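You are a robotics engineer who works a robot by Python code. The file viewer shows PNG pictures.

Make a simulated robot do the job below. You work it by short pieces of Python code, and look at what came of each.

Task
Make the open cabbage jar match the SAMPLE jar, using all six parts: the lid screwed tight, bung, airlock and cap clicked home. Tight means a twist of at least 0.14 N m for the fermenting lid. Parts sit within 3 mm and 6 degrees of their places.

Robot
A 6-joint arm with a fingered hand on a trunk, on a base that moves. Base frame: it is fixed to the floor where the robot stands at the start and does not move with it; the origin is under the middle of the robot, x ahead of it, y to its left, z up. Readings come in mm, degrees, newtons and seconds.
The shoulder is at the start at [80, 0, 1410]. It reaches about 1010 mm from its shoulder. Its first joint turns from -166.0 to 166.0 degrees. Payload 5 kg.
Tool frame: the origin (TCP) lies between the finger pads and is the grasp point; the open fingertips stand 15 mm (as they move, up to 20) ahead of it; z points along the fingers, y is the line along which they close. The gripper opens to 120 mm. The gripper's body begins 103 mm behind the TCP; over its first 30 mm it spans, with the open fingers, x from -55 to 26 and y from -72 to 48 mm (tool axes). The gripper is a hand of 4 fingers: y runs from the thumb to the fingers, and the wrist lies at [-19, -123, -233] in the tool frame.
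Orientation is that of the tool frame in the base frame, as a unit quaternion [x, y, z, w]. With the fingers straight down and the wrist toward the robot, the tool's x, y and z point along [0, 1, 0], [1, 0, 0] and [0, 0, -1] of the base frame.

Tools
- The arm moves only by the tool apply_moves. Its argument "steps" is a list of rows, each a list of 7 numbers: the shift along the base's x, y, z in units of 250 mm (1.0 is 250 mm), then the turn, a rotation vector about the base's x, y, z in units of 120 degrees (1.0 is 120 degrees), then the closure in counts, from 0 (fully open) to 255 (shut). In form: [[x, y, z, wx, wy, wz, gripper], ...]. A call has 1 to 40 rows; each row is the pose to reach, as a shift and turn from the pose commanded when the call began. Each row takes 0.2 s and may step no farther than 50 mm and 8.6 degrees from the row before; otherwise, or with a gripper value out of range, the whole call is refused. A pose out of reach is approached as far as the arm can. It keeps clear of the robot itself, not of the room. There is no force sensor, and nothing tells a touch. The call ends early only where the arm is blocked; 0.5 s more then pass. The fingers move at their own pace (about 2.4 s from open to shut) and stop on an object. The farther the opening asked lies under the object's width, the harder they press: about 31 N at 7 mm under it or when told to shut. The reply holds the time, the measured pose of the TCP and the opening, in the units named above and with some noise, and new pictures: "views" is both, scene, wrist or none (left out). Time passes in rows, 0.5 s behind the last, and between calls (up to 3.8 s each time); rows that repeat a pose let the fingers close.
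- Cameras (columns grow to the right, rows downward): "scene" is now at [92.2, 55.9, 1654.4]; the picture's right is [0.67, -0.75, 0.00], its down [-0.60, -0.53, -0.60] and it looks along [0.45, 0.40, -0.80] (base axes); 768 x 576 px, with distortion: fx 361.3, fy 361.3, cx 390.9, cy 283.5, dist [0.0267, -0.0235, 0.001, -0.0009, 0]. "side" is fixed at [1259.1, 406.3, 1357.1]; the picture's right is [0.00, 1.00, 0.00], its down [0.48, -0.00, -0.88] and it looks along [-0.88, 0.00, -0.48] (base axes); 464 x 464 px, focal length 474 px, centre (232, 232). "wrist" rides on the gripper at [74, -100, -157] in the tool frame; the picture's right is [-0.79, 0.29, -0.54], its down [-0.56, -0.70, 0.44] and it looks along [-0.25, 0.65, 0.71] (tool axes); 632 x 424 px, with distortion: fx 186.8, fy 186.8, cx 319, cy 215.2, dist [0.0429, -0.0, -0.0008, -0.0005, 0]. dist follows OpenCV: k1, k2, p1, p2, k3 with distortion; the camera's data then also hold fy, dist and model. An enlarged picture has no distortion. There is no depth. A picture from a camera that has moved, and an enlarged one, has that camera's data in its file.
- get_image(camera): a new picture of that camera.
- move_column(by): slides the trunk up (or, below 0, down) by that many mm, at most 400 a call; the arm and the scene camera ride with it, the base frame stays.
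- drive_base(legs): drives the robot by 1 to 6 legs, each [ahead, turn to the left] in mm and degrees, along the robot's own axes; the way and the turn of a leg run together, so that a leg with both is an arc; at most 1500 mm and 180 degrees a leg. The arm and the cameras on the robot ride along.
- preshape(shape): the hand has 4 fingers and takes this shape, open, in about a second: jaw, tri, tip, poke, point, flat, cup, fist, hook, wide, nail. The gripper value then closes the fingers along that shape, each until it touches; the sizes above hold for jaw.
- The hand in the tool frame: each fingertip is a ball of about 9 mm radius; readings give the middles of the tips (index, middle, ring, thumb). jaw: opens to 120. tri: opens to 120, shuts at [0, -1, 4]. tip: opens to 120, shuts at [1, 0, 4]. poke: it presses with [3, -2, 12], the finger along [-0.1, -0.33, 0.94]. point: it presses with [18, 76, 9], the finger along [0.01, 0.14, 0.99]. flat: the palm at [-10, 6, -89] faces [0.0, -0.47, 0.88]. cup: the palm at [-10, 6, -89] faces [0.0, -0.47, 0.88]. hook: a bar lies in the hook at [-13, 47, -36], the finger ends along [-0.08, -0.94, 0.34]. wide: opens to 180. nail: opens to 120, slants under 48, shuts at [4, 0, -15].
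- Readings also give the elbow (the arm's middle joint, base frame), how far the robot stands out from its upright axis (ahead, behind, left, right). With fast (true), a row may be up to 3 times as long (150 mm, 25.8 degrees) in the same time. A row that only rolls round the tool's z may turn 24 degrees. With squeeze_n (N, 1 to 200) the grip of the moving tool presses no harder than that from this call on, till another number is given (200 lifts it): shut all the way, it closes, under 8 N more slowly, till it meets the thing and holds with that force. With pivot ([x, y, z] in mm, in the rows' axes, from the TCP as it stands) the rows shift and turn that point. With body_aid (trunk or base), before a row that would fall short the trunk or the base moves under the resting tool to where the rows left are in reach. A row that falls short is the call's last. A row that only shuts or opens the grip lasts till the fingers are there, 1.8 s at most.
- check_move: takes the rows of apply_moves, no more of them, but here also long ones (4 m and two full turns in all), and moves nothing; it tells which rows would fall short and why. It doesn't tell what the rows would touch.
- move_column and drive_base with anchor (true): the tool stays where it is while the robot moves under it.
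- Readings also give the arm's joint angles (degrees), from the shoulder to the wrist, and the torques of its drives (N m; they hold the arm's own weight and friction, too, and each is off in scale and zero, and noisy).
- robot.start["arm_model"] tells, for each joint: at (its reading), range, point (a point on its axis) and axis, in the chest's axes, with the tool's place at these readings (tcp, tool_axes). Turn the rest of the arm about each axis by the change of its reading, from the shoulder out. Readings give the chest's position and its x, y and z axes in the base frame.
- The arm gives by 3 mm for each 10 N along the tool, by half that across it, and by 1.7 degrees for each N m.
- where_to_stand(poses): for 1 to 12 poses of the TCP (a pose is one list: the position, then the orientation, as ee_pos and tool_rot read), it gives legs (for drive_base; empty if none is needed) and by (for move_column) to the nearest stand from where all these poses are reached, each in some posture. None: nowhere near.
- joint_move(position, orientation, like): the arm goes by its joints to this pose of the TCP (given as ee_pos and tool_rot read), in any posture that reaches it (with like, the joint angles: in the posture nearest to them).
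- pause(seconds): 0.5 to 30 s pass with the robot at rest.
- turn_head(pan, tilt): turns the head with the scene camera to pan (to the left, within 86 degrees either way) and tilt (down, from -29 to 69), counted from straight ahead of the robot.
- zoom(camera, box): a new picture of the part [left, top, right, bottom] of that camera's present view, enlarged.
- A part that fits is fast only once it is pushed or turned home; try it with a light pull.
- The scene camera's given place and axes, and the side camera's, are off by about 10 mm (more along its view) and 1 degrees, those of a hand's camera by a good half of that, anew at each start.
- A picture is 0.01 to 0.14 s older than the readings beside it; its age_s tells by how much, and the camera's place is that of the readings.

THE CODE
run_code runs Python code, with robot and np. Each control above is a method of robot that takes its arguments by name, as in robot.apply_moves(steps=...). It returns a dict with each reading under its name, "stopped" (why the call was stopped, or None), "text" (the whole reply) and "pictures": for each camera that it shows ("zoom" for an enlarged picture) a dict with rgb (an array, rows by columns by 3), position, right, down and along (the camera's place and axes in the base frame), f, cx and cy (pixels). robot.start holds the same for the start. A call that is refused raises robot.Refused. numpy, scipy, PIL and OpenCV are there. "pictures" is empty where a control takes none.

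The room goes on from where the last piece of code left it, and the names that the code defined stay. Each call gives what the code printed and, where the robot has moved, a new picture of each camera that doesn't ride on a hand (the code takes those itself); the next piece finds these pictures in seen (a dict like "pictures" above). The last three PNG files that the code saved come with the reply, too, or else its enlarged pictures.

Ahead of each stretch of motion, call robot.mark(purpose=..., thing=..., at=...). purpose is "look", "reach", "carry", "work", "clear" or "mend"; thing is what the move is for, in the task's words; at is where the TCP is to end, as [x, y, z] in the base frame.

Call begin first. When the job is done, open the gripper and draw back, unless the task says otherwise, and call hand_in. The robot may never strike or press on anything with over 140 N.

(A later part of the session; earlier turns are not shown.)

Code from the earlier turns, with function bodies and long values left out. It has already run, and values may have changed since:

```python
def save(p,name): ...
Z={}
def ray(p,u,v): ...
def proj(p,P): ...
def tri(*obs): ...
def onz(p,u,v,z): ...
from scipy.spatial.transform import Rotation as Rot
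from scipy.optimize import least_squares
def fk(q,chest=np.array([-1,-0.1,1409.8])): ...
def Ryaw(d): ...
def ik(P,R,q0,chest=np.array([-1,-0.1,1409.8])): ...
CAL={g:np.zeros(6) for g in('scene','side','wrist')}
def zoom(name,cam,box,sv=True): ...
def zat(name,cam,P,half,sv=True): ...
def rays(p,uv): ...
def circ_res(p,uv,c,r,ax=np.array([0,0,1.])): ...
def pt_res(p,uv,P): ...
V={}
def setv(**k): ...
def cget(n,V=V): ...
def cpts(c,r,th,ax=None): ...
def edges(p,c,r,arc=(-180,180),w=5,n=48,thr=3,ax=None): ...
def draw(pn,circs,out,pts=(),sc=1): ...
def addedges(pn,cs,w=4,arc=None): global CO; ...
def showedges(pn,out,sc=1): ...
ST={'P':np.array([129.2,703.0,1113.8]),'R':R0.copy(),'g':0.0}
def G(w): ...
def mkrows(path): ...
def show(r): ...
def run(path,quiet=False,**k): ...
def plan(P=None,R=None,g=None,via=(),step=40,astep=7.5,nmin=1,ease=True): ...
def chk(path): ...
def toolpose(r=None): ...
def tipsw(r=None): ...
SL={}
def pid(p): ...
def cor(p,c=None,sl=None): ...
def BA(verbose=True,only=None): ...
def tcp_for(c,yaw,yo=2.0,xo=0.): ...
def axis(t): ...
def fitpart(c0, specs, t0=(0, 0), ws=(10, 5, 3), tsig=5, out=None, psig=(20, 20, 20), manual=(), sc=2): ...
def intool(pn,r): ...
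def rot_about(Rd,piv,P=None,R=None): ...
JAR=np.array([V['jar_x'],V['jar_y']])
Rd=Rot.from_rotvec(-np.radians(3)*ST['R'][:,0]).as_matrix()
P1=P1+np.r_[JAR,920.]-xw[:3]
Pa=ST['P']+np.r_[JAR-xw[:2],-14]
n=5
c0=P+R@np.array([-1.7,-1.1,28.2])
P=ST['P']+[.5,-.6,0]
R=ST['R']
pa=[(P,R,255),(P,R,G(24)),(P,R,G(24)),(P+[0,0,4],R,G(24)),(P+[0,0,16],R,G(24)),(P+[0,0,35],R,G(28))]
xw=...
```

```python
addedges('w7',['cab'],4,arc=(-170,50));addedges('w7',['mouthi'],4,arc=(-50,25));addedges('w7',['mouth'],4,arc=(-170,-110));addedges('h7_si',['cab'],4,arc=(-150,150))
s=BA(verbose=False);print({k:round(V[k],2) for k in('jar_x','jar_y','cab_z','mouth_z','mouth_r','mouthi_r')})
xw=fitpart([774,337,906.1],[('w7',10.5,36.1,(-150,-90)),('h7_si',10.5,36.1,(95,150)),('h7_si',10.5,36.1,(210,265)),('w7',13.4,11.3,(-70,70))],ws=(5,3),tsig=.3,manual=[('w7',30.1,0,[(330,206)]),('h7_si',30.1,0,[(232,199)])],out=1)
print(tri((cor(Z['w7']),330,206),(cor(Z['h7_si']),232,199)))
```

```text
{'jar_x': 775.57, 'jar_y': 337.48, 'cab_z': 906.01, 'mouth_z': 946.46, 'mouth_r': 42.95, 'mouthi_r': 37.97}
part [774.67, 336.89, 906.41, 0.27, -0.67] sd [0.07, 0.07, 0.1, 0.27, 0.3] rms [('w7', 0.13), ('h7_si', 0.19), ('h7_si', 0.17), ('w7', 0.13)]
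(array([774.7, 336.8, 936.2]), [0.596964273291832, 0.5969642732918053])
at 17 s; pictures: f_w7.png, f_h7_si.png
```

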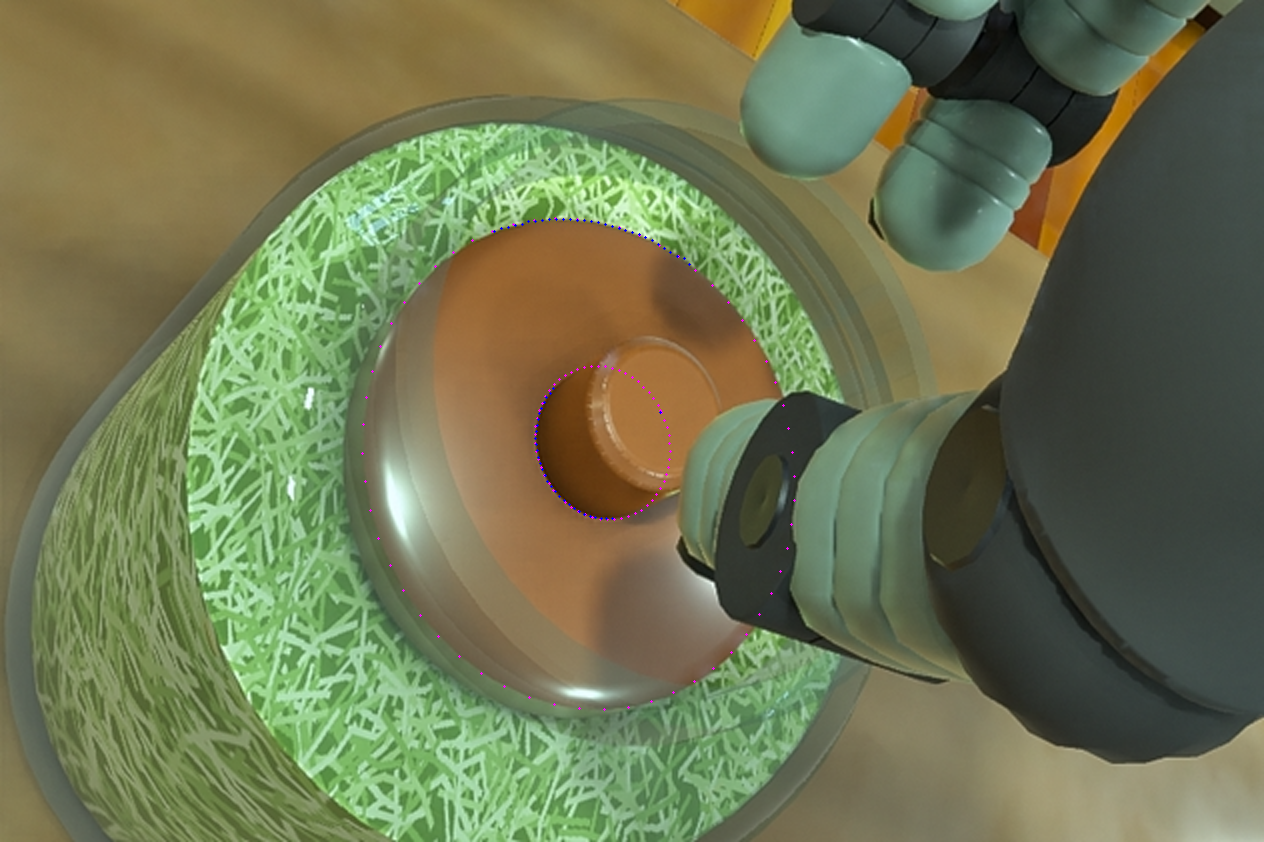

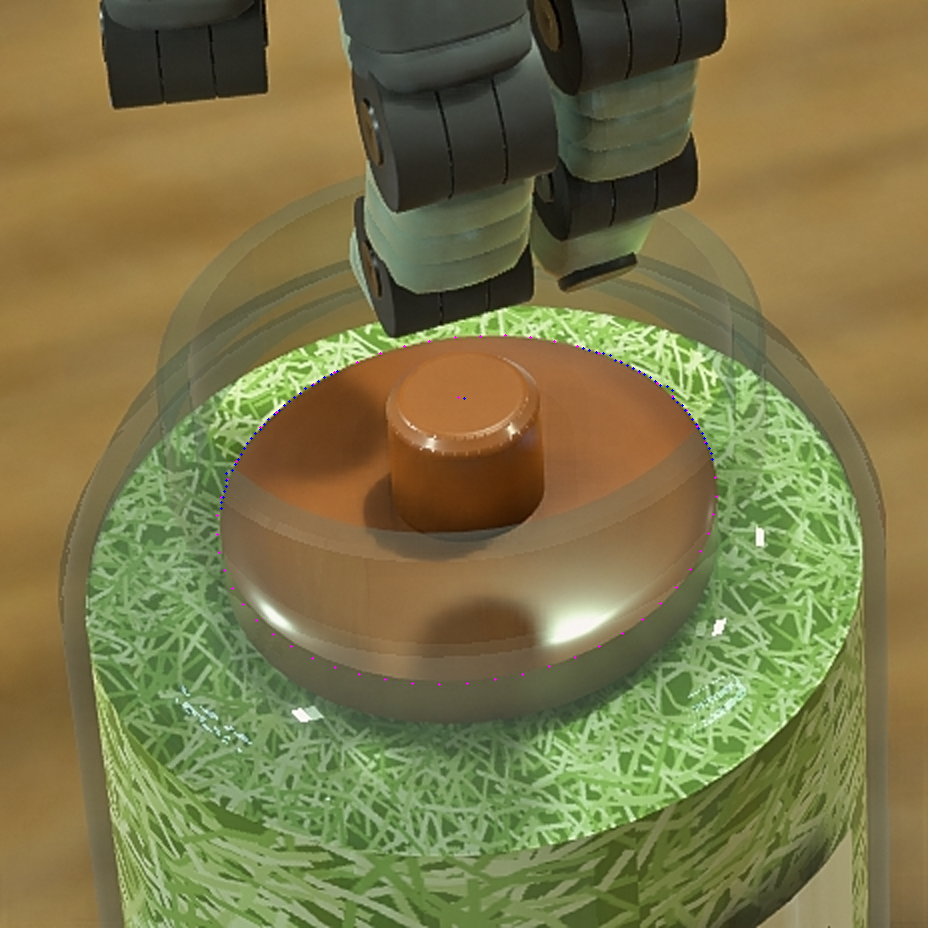

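```python
p=cor(Z['z2']);q=cor(Z['smp2'])
def fitstack(obs,x0):
    names=list(x0)
    def f(x):
        v=dict(zip(names,x));r=[]
        for pp,z,rr,uv in obs:
            r.append(circ_res(pp,np.array(uv,float),np.array([v['x'],v['y'],v[z] if isinstance(z,str) else z]),v[rr] if isinstance(rr,str) else rr))
        return np.concatenate(r)
    s=least_squares(f,list(x0.values()),loss='soft_l1',f_scale=.3);v=dict(zip(names,s.x));print({k:round(float(a),1) for k,a in v.items()},np.round(np.sqrt(np.mean(s.fun**2)),2));return v
obs=[(p,906.,56.5,[(221,235),(222,275),(240,325),(275,370),(330,412),(400,436),(450,438),(500,418),(250,185),(290,166)]),
(q,'lidt',48.5,[(65,255),(72,200),(140,156),(200,151),(280,169),(85,345),(150,430),(250,495),(370,517),(450,490),(491,400),(465,305)]),
(q,'lidb',48.5,[(33,300),(55,375),(120,455),(220,520),(335,545)]),
(q,'boss',22,[(213,270),(225,310),(270,358),(330,381),(370,377),(225,235)]),
(q,'bossb',22,[(180,300),(200,355),(250,395),(305,410)]),
(q,'bungb',14.05,[(249,280),(262,315),(295,341),(330,351)]),
(q,'airb','air_r',[(260,250),(272,290),(310,328),(365,344)]),
(q,'capb',21.3,[(328,165),(345,215),(400,265),(470,286)]),
(q,'capt',21.3,[(430,81),(500,97),(560,150),(578,200),(560,240),(500,257),(430,228),(380,175),(367,125)])]
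sv=fitstack(obs,dict(x=600,y=-100,lidt=950,lidb=933,boss=967,bossb=950,bungb=967,airb=979,air_r=17.5,capb=1010,capt=1028))
c=lambda z,r:(np.array([sv['x'],sv['y'],sv[z]]),r)
draw('smp2',[c('lidt',48.5),c('lidb',48.5),c('boss',22),c('bossb',22),c('bungb',14),c('airb',sv['air_r']),c('capb',21.3),c('capt',21.3)],'a.png',sc=1)
zat('lab0','side',[790,337,860],60)
```

```text
{'x': 646.8, 'y': -90.5, 'lidt': 951.9, 'lidb': 935.7, 'boss': 968.6, 'bossb': 951.9, 'bungb': 968.7, 'airb': 979.7, 'air_r': 16.8, 'capb': 1020.6, 'capt': 1037.1} 0.5
at 17 s; pictures: a.png, lab0.png
```

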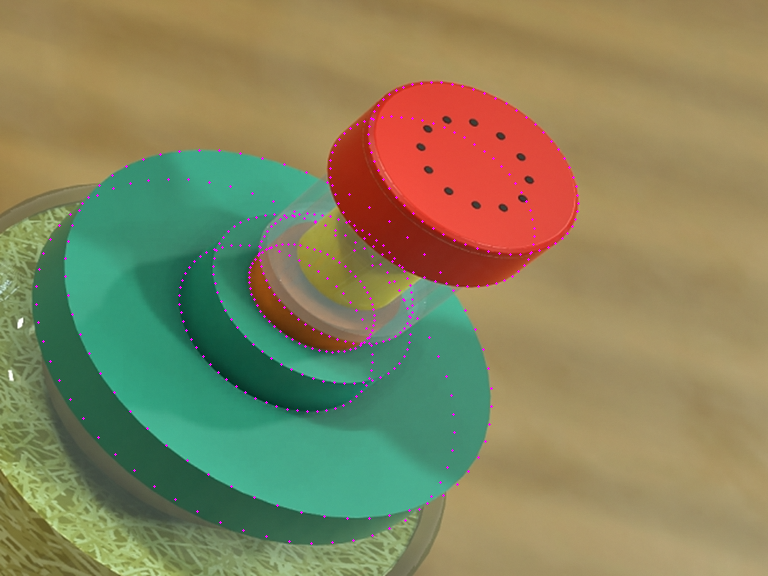

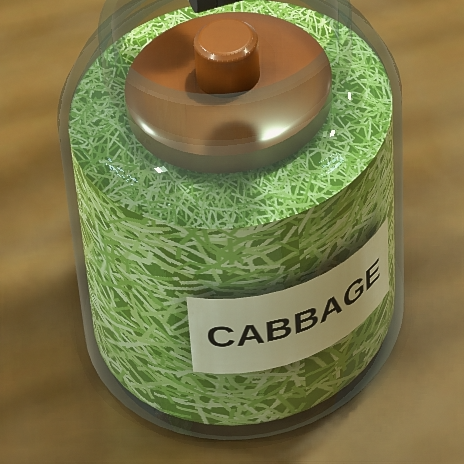

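```python
for y in (85,80,75,70,-35,-40,-45,-50):
    q,e=ik(np.array([775.6,337.5,966]),Ryaw(y),[-24,45,0,57,(y-20)*.6,-67,-(y-20)*1.2]);print(y,q,round(e,1))
OFF=np.array([.6,.6,-.6])
T=tcp_for([V['lid_x'],V['lid_y'],847],68,yo=0.5)
robot.mark(purpose='reach',thing='fermenting lid',at=T.tolist())
pa=plan(T+[0,0,35],Ryaw(68),G(66),via=[[740,370,1020],[450,660,980]],step=45)
r=run(pa)
zat('w8','wrist',[V['lid_x'],V['lid_y'],840],80);zat('h8_si','side',[V['lid_x'],V['lid_y'],850],38)
draw('w8',['boss','lidt','bossb'],'a.png',sc=2)
```

```text
85 [-17.   68.4   0.   11.9  36.7 -66.9 -78.4] 9.9
80 [-17.1  68.3   0.   11.9  35.9 -65.3 -73.8] 3.5
75 [-17.4  62.6   0.   24.1  33.1 -68.4 -65. ] 0.0
70 [-17.8  58.    0.   33.8  30.4 -69.9 -57.3] 0.0
-35 [-33.9  57.1   0.   35.6 -34.8 -79.7  71.2] 0.0
-40 [-34.3  61.1   0.   27.2 -36.1 -79.3  78.3] 0.0
-45 [-34.6  68.3   0.   11.9 -37.6 -75.5  87.7] 1.9
-50 [-34.7  68.3   0.   11.9 -37.6 -77.3  92. ] 8.2
t 20.7 stop None pos [404.2, 709.3, 881.1] err [0.5, -1.0, -1.5] rerr [-0.25, -0.07, 0.21] w 64.4
  tips [[10.7, 41.0, 4.5], [-11.0, 42.6, 4.9], [-32.2, -7.6, -66.4], [0.0, -43.1, 3.3]] q [-63.4, 46.0, 0.0, 43.7, 3.4, -53.1, -6.1] tq [-1.23, 34.13, 2.16, 8.54, -0.05, 1.69, 0.14]
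at 21 s; pictures: scene, side, w8.png, h8_si.png, a.png
```

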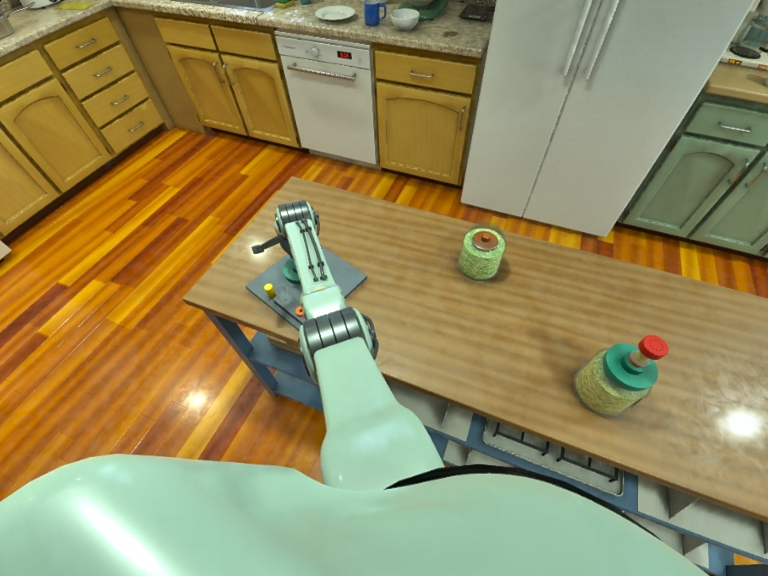

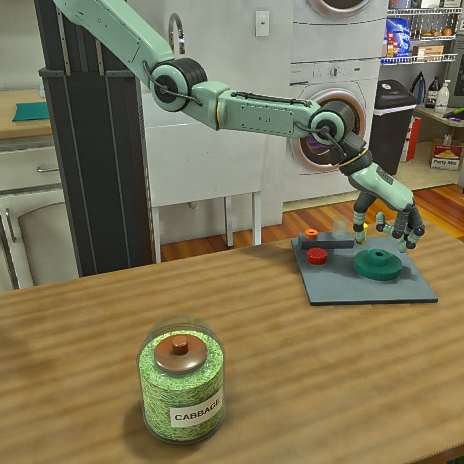

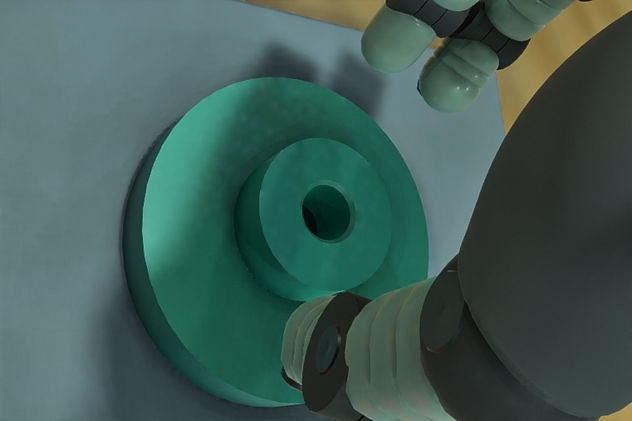

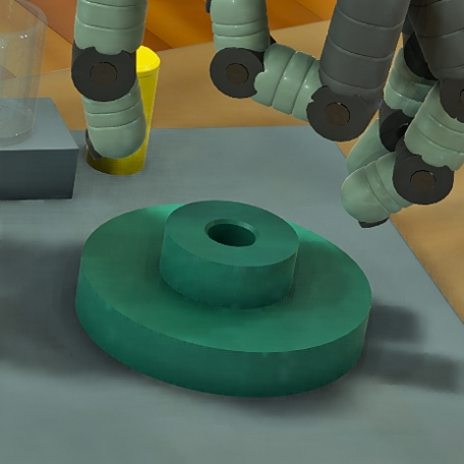

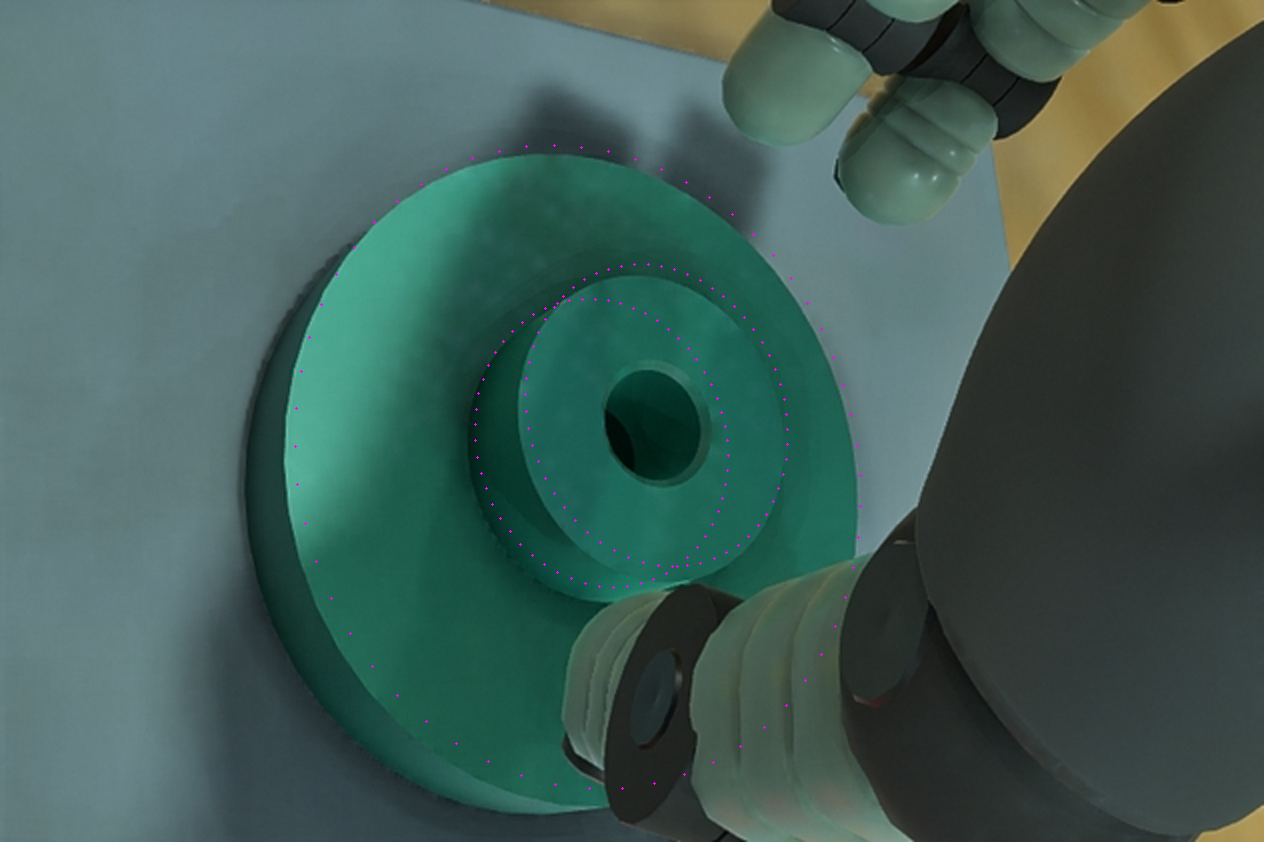

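```python
for w in(10,4):
    addedges('w8',['boss'],w,arc=(-260,50));addedges('w8',['lidt'],w,arc=(-200,50));addedges('h8_si',['boss','lidt','bossb'],4)
    s=BA(verbose=w==4,only=['lid','boss','lidt','jar','tray','mouth'])
print({k:np.round(v,2).tolist() for k,v in SL.items()})
showedges('w8','a.png',2)
```

```text
pt z1 cmp 1.49
  pt z3 cmp 1.07
  pt tray_w cmp 1.15
  pt z1 cmm 1.07
  pt z3 cmm 1.2
  pt w1c wt 1.08
  pt tray_w b4 1.68
  circ jar_sc cab 36 0.36
  circ mouth_si cab 36 0.49
  circ h2_si cap 29 0.44
  circ w5 cab 36 0.4
  circ w7 cab 34 0.39
  circ w7 mouth 36 0.44
  tip w2 1.28
  tip w2 1.72
  tip h2_si 1.4
  tip h2_sc 0.95
{'scene': [3.56, 2.88, 6.99, -0.27, -1.02, -0.08], 'side': [6.24, -3.0, -4.0, 0.06, -0.67, -0.28], 'wrist': [-1.2, -0.31, 5.44, -0.37, -0.44, -0.28]}
{'boss_r': 22.0, 'boss_z': 849.4, 'jar_x': 776.5, 'jar_y': 337.1, 'lid_r': 48.5, 'lid_x': 405.1, 'lid_y': 710.4, 'lidt_z': 832.4, 'mouth_r': 42.9, 'mouth_z': 946.1, 'tray_z': 814.5}
{(np.float64(29.4), np.float64(777.4), np.float64(1270.6)): [0.19, -0.1, 0.3, -0.0, 0.05, -0.01], (np.float64(289.3), np.float64(675.7), np.float64(1140.1)): [-0.24, 0.34, -0.4, -0.09, -0.01, -0.03], (np.float64(351.2), np.float64(638.9), np.float64(1040.2)): [0.44, 0.31, -0.27, -0.08, 0.05, -0.02], (np.float64(333.1), np.float64(663.7), np.float64(1000.7)): [-0.22, -0.09, 0.01, 0.02, -0.05, 0.01], (np.float64(658.0), np.float64(371.9), np.float64(1156.1)): [0.05, 0.27, 0.02, -0.08, 0.02, -0.03], (np.float64(647.7), np.float64(371.5), np.float64(1099.0)): [-0.02, -0.0, -0.06, 0.02, 0.0, 0.01], (np.float64(647.0), np.float64(369.3), np.float64(1134.9)): [0.14, -0.33, -0.12, 0.07, -0.02, 0.04], (np.float64(297.5), np.float64(645.5), np.float64(1038.5)): [0.25, -0.24, 0.63, 0.07, 0.04, -0.01]}
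at 21 s; pictures: a.png
```

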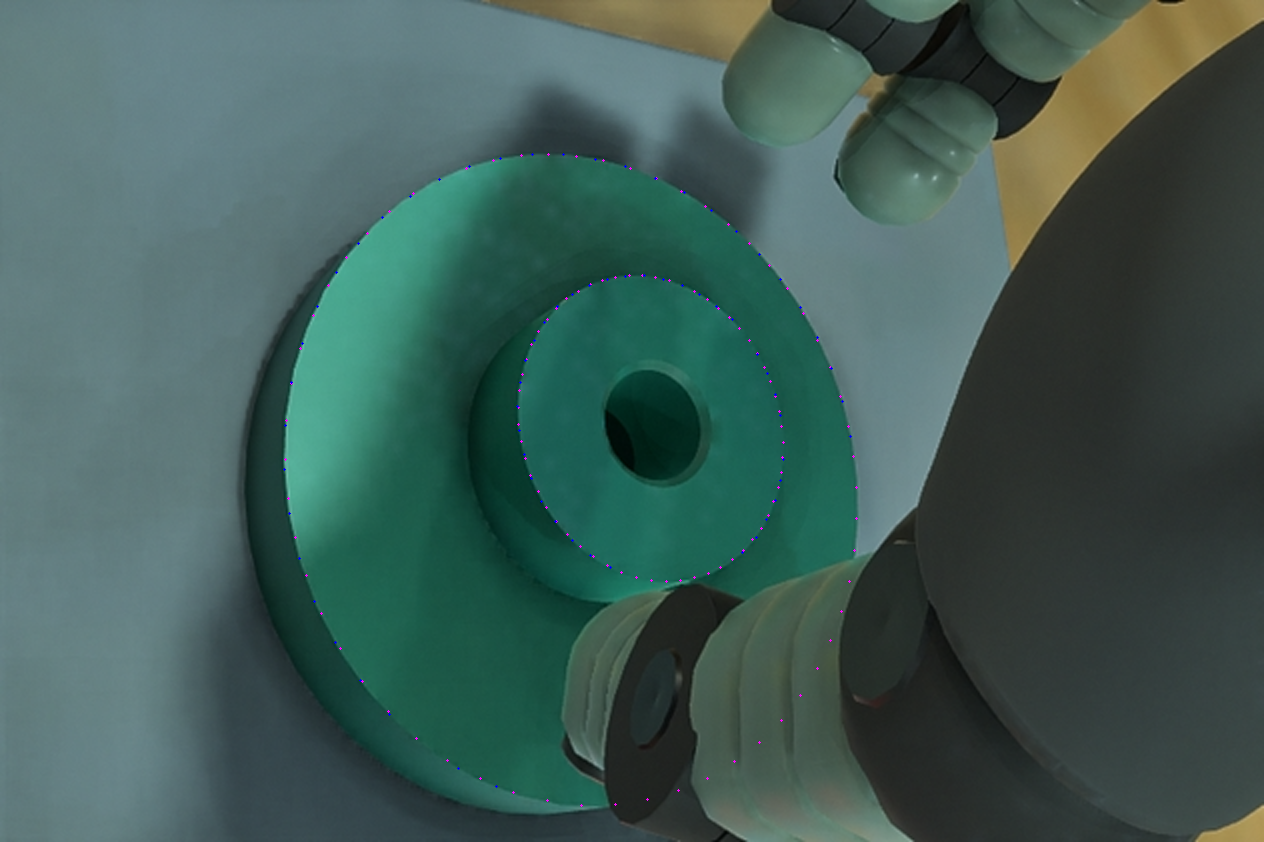

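```python
OFF=np.array([.5,0.,-.8])
T=tcp_for([V['lid_x'],V['lid_y'],847.3],68,yo=-0.3)
pa=plan(T,g=G(58),step=14);pa+=[(T,ST['R'],255)]
r=run(pa,squeeze_n=28)
zat('w9','wrist',[V['lid_x'],V['lid_y'],840],80);zat('h9_si','side',[V['lid_x'],V['lid_y'],850],38)
LIDS=lambda w,s:[(w,18,48.5,(-110,50)),(w,0,48.5,(-60,50)),(w,35,22,(-90,10)),(s,18,48.5,(-90,60)),(s,0,48.5,(-60,60)),(s,35,22,(-50,20))]
xl=fitpart([V['lid_x'],V['lid_y'],V['tray_z']],LIDS('w9','h9_si'),ws=(8,4),out=1)
P,R=toolpose();print('in tool',R.T@(xl[:3]-P))
```

```text
t 23.5 stop None pos [405.9, 710.4, 847.0] err [1.2, -0.3, -1.1] rerr [-0.16, -0.2, 0.21] w 34.3
  tips [[12.1, 24.4, 5.3], [-11.3, 25.0, 4.1], [-32.9, -7.8, -71.3], [-0.6, -28.8, 3.5]] q [-63.3, 48.2, 0.0, 33.4, 4.0, -44.9, -6.8] tq [-1.44, 34.7, 2.15, 8.09, -0.03, 1.79, 0.17]
part [404.43, 709.42, 815.01, 0.79, 0.78] sd [0.21, 0.16, 0.11, 0.26, 0.22] rms [('w9', 0.25), ('w9', 0.36), ('w9', 0.34), ('h9_si', 0.28), ('h9_si', 0.14), ('h9_si', 0.05)]
in tool [ 1.1 -1.4 32. ]
at 23 s; pictures: scene, side, h9_si.png, f_w9.png, f_h9_si.png
```

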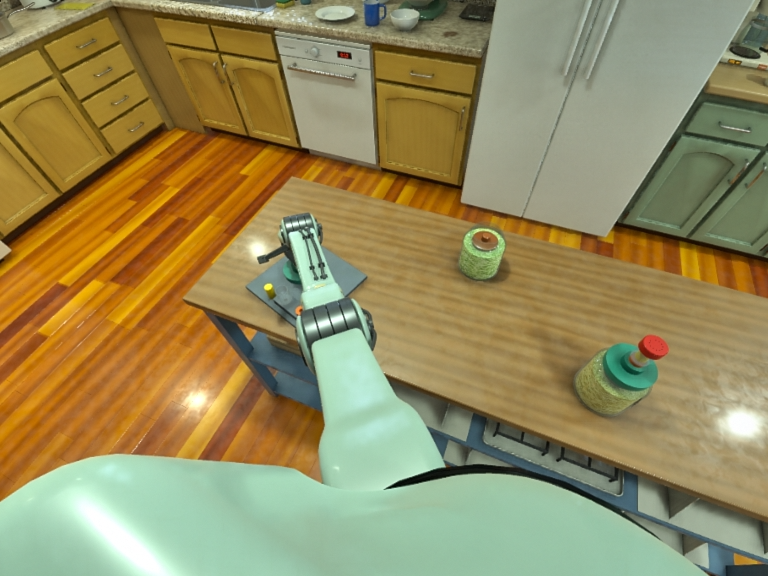

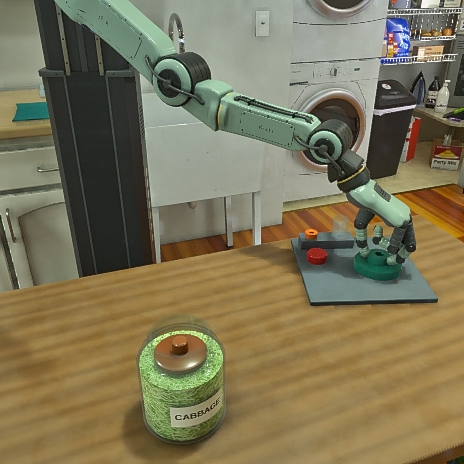

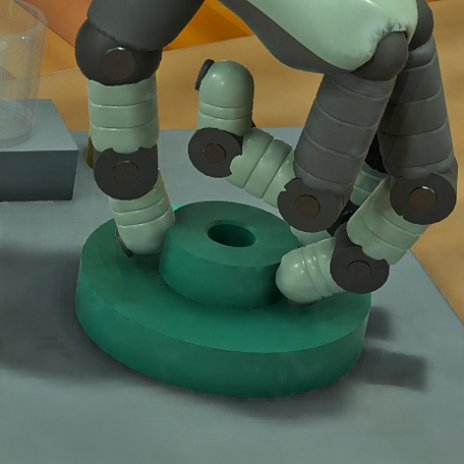

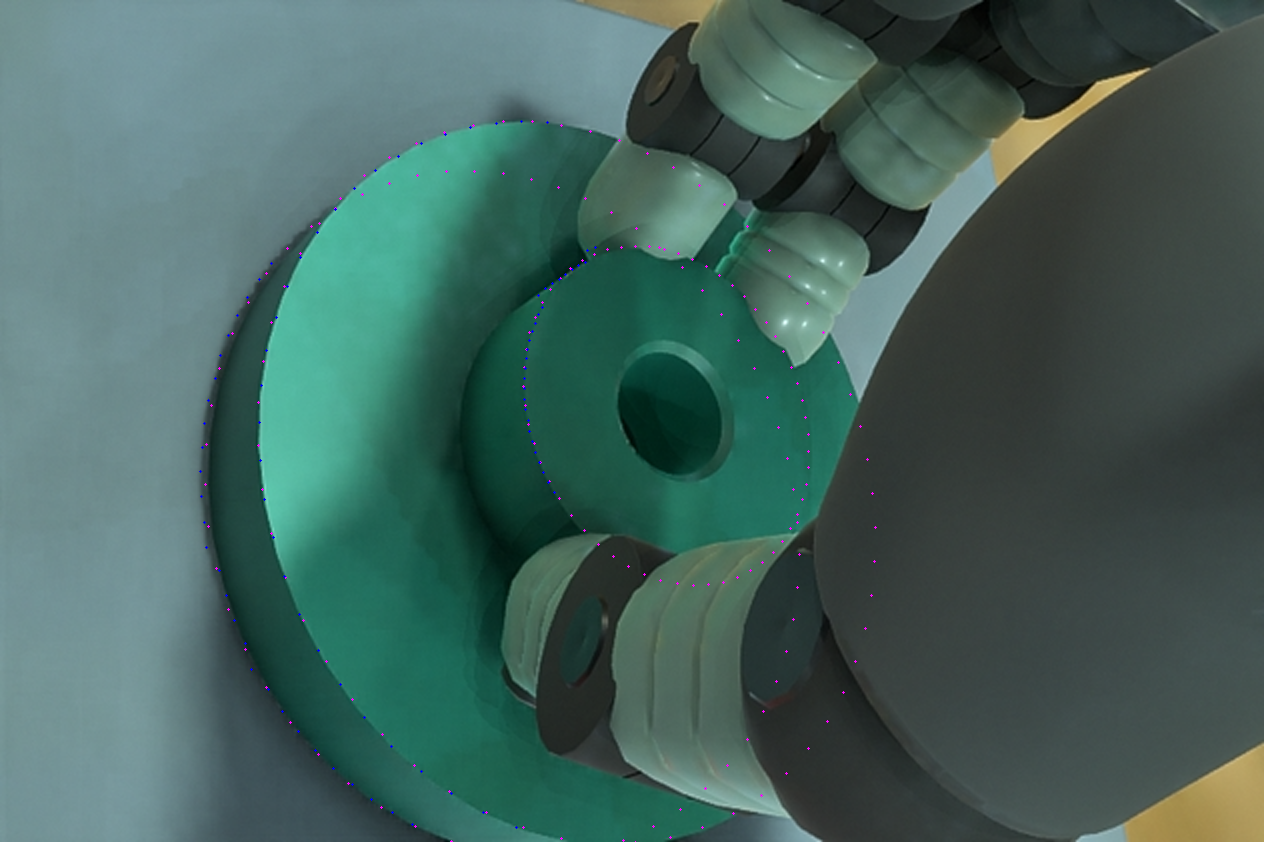

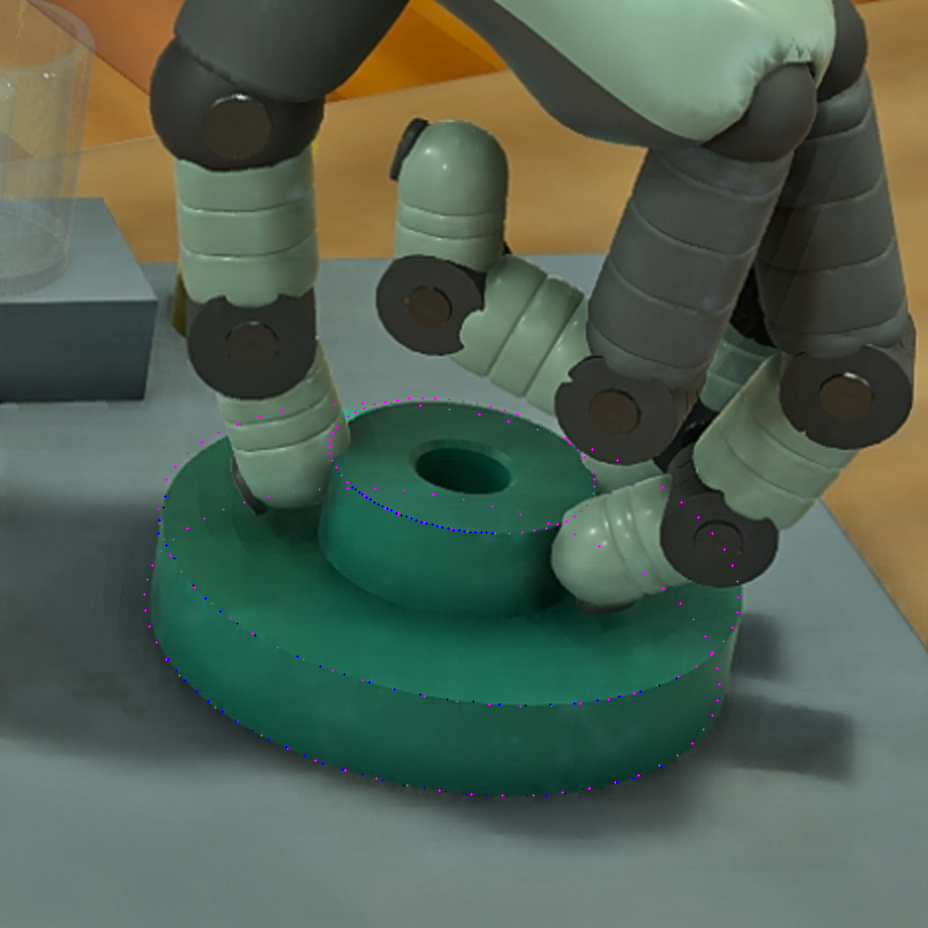

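```python
JAR=np.array([V['jar_x'],V['jar_y']])
T=tcp_for([*JAR,V['mouth_z']+12+32.4],68,yo=-1.0,xo=.7)
robot.mark(purpose='carry',thing='fermenting lid',at=[*map(float,JAR),970.])
pa=plan(T,via=[ST['P']+[0,0,110],[590,510,1030],T+[-5,5,45]],step=44)
r=run(pa)
zat('w10','wrist',[*JAR,945],100);zat('h10_si','side',[*JAR,955],55);zat('h10_sc','scene',[*JAR,955],64)
P,R=toolpose()
xl=fitpart(P+R@np.array([.7,-1,32.4]),LIDS('w10','h10_si'),ws=(8,4),out=1);print('in tool',R.T@(xl[:3]-P))
```

```text
t 27.2 stop None pos [776.8, 337.0, 990.0] err [-0.2, -0.7, -1.3] rerr [-0.09, 0.13, 0.1] w 31.4
  tips [[12.1, 24.4, 5.3], [-11.1, 23.9, 4.0], [-33.7, -4.7, -77.5], [-0.6, -28.8, 3.5]] q [-17.9, 56.6, 0.0, 40.9, 28.7, -73.9, -52.5] tq [-1.42, 36.5, 2.21, 8.26, 0.84, 1.1, 0.16]
part [776.88, 334.85, 957.93, -0.59, 2.07] sd [0.16, 0.19, 0.12, 0.24, 0.3] rms [('w10', 0.39), ('w10', 0.31), ('w10', 0.41), ('h10_si', 0.47), ('h10_si', 0.47), ('h10_si', 0.1)]
in tool [-0.9 -1.9 32.1]
at 27 s; pictures: scene, side, h10_sc.png, f_w10.png, f_h10_si.png
```

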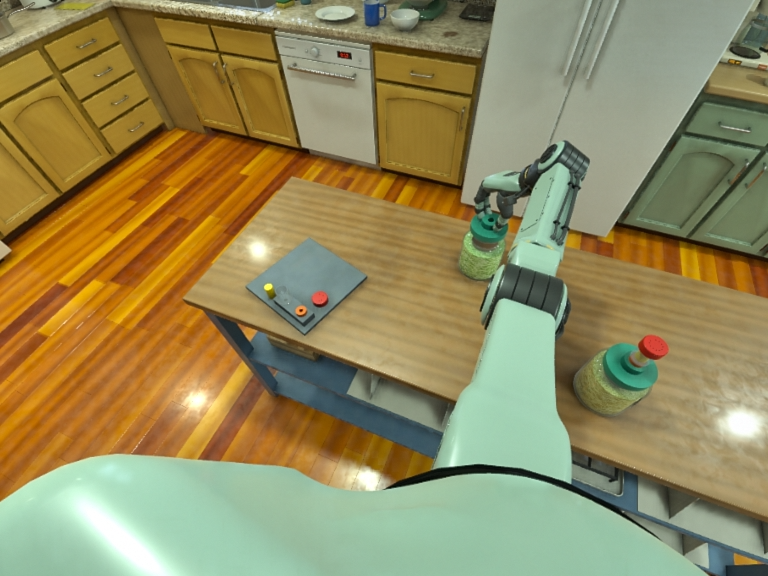

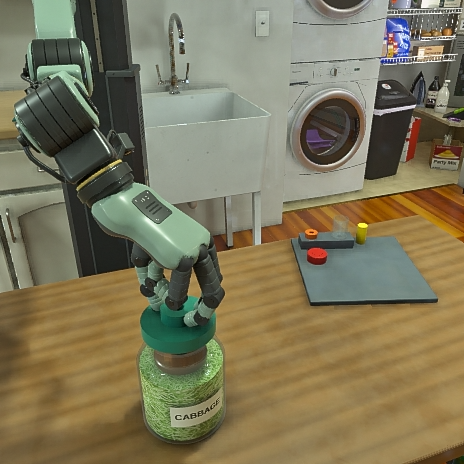

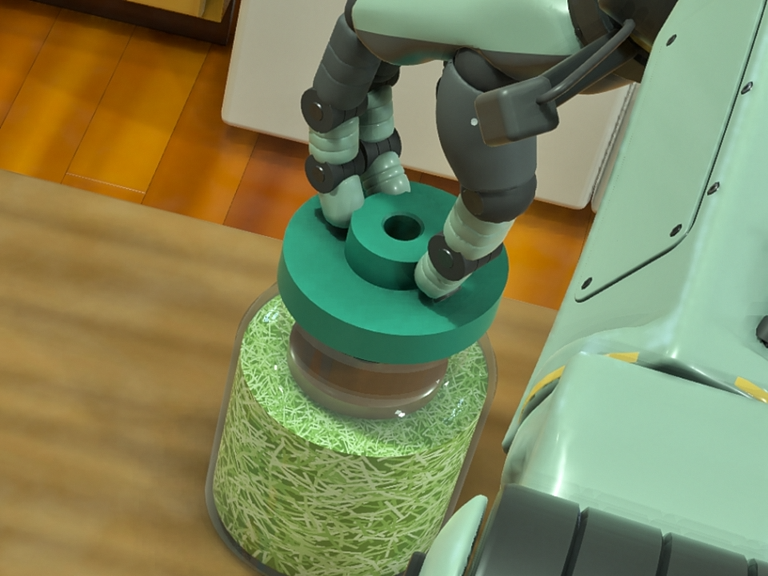

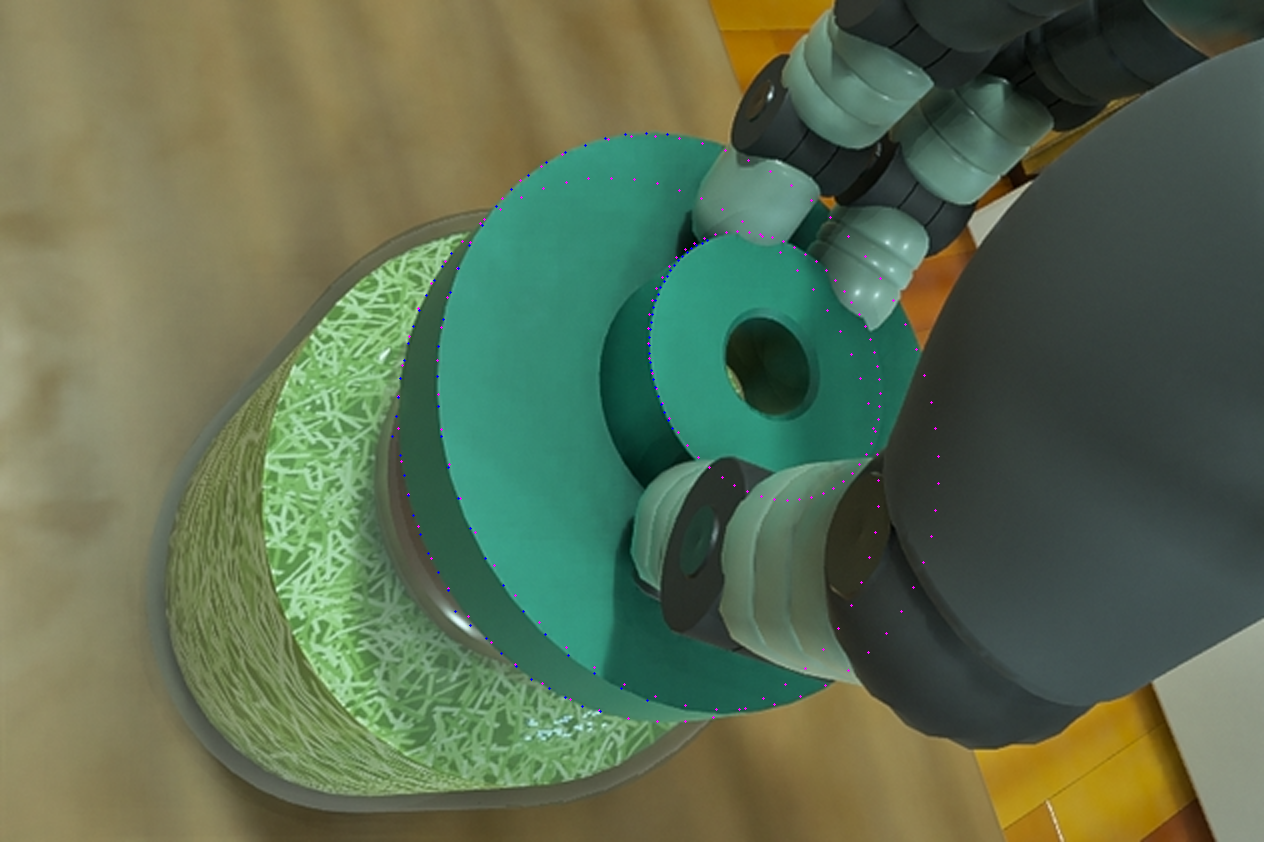

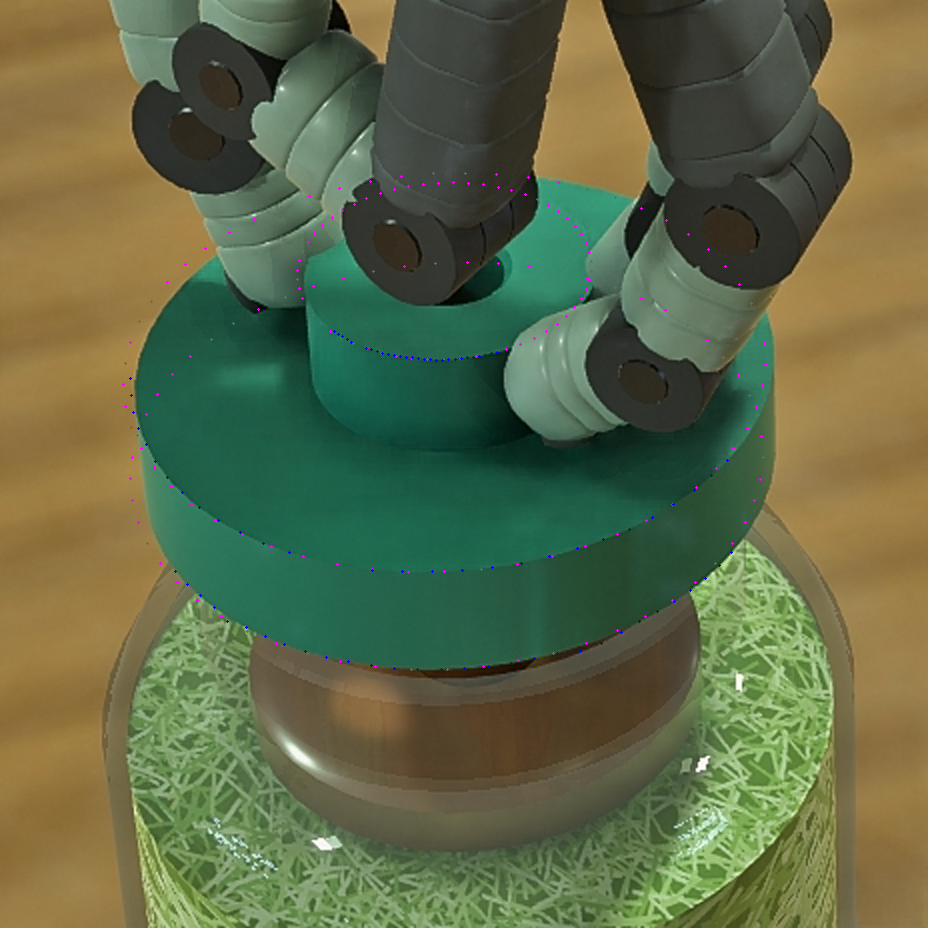

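```python
for w in(8,4):
    addedges('w10',['cab'],w,arc=(-100,70));addedges('h10_si',['cab'],w,arc=(-105,105));addedges('h10_sc',['cab'],w,arc=(-100,100));s=BA(verbose=False)
JAR=np.array([V['jar_x'],V['jar_y']]);print(np.round(JAR,2).tolist(),V['mouth_z'],{g:np.round(CAL[g],2).tolist() for g in CAL},np.round(SL[pid(Z['w10'])],2).tolist())
sp=LIDS('w10','h10_si')+[('h10_si',18,48.5,(90,115)),('h10_si',18,48.5,(-130,-90)),('h10_sc',18,48.5,(-130,100)),('h10_sc',0,48.5,(-60,60)),('h10_sc',35,22,(-100,10))]
xl=fitpart([777,336,958],sp,ws=(8,4),out=1);print('in tool',R.T@(xl[:3]-P))
xl2=fitpart([777,336,958],[a for a in sp if a[0]!='w10'],ws=(8,4))
```

```text
[777.08, 336.66] 945.8444513249864 {'scene': [3.81, 2.97, 7.12, -0.26, -1.0, -0.08], 'side': [6.01, -2.75, -5.11, 0.05, -0.67, -0.26], 'wrist': [-0.99, -0.27, 5.93, -0.35, -0.44, -0.27]} [-0.14, -0.25, 0.38, 0.1, -0.01, 0.01]
part [777.35, 336.37, 957.36, -0.74, 0.26] sd [0.1, 0.06, 0.05, 0.13, 0.12] rms [('w10', 0.1), ('w10', 0.3), ('w10', 0.23), ('h10_si', 0.15), ('h10_si', 0.25), ('h10_si', 0.08), ('h10_si', 0.54), ('h10_si', 0.07), ('h10_sc', 0.29), ('h10_sc', 0.27), ('h10_sc', 0.18)]
in tool [-0.8 -0.3 32.6]
part [777.36, 336.38, 957.32, -0.82, 0.34] sd [0.18, 0.07, 0.05, 0.2, 0.14] rms [('h10_si', 0.16), ('h10_si', 0.25), ('h10_si', 0.05), ('h10_si', 0.56), ('h10_si', 0.05), ('h10_sc', 0.28), ('h10_sc', 0.27), ('h10_sc', 0.19)]
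at 27 s; pictures: f_w10.png, f_h10_si.png, f_h10_sc.png
```

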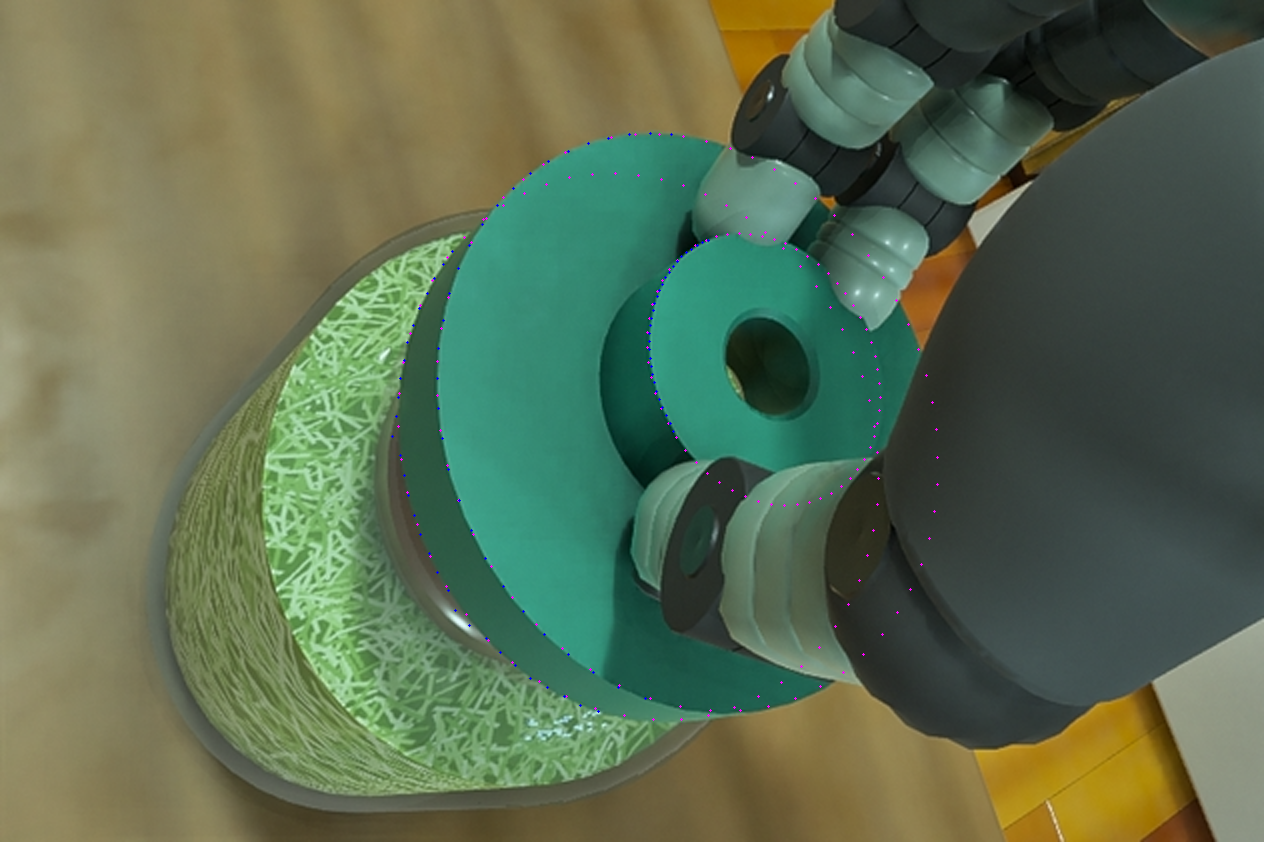

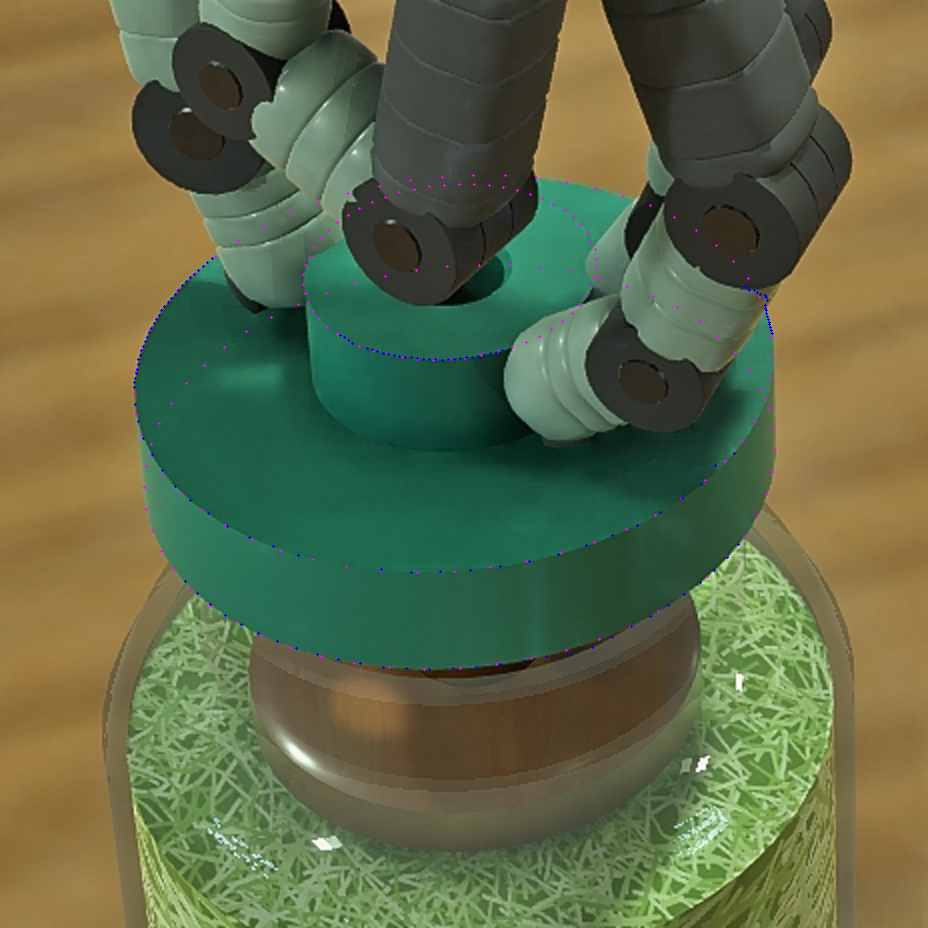

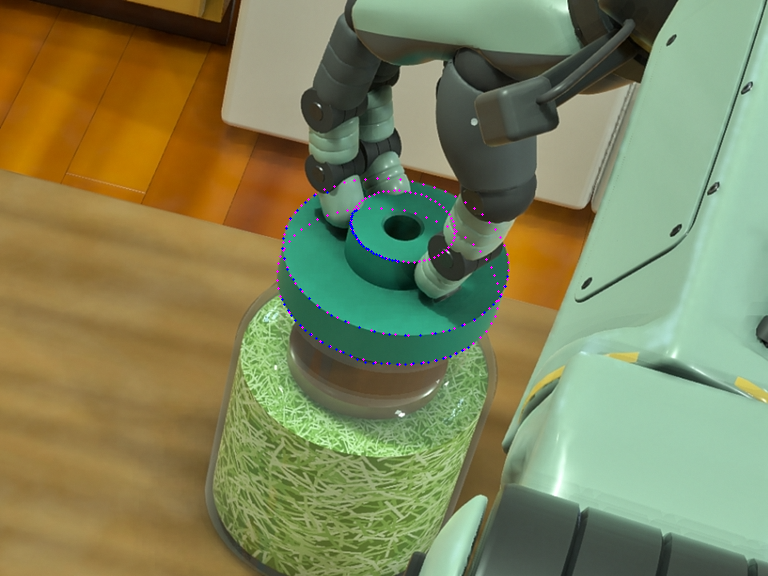

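```python
Rd=Rot.from_rotvec(np.radians([.25,.6,0])).as_matrix()
P1,R1=rot_about(Rd,xl[:3]);P1=P1+np.r_[JAR-xl[:2],-21.5]
r=run(plan(P1,R1,step=7))
def lidlook(n,z,out=None,sc_ok=True):
    zat(f'h{n}_si','side',[*JAR,925],70,sv=False);zat(f'h{n}_sc','scene',[*JAR,945],64,sv=False)
    sp=[(f'h{n}_si',18,48.5,(-100,70)),(f'h{n}_si',0,48.5,(-60,60))]+([(f'h{n}_sc',18,48.5,(-100,100)),(f'h{n}_sc',0,48.5,(-60,60))] if sc_ok else [])
    return fitpart([*JAR,z],sp,ws=(12,6,3),out=out,psig=(20,20,20) if sc_ok else (.1,20,20),tsig=5 if sc_ok else .5)
xl=lidlook(11,937,1)
```

```text
t 28.4 stop None pos [776.8, 338.5, 971.4] err [-0.3, 0.6, 1.6] rerr [0.06, -0.19, 0.21] w 31.5
  tips [[11.7, 24.7, 5.1], [-11.1, 23.9, 4.0], [-33.7, -4.7, -77.5], [1.4, -28.9, 3.5]] q [-17.8, 57.4, 0.0, 35.9, 29.8, -70.5, -54.6] tq [-1.53, 34.75, 2.09, 7.24, 0.69, 1.49, 0.01]
part [776.96, 336.78, 938.79, -0.02, 0.04] sd [0.28, 0.18, 0.07, 0.33, 0.29] rms [('h11_si', 0.05), ('h11_si', 0.16), ('h11_sc', 0.05), ('h11_sc', 0.2)]
at 28 s; pictures: scene, side, f_h11_si.png, f_h11_sc.png
```

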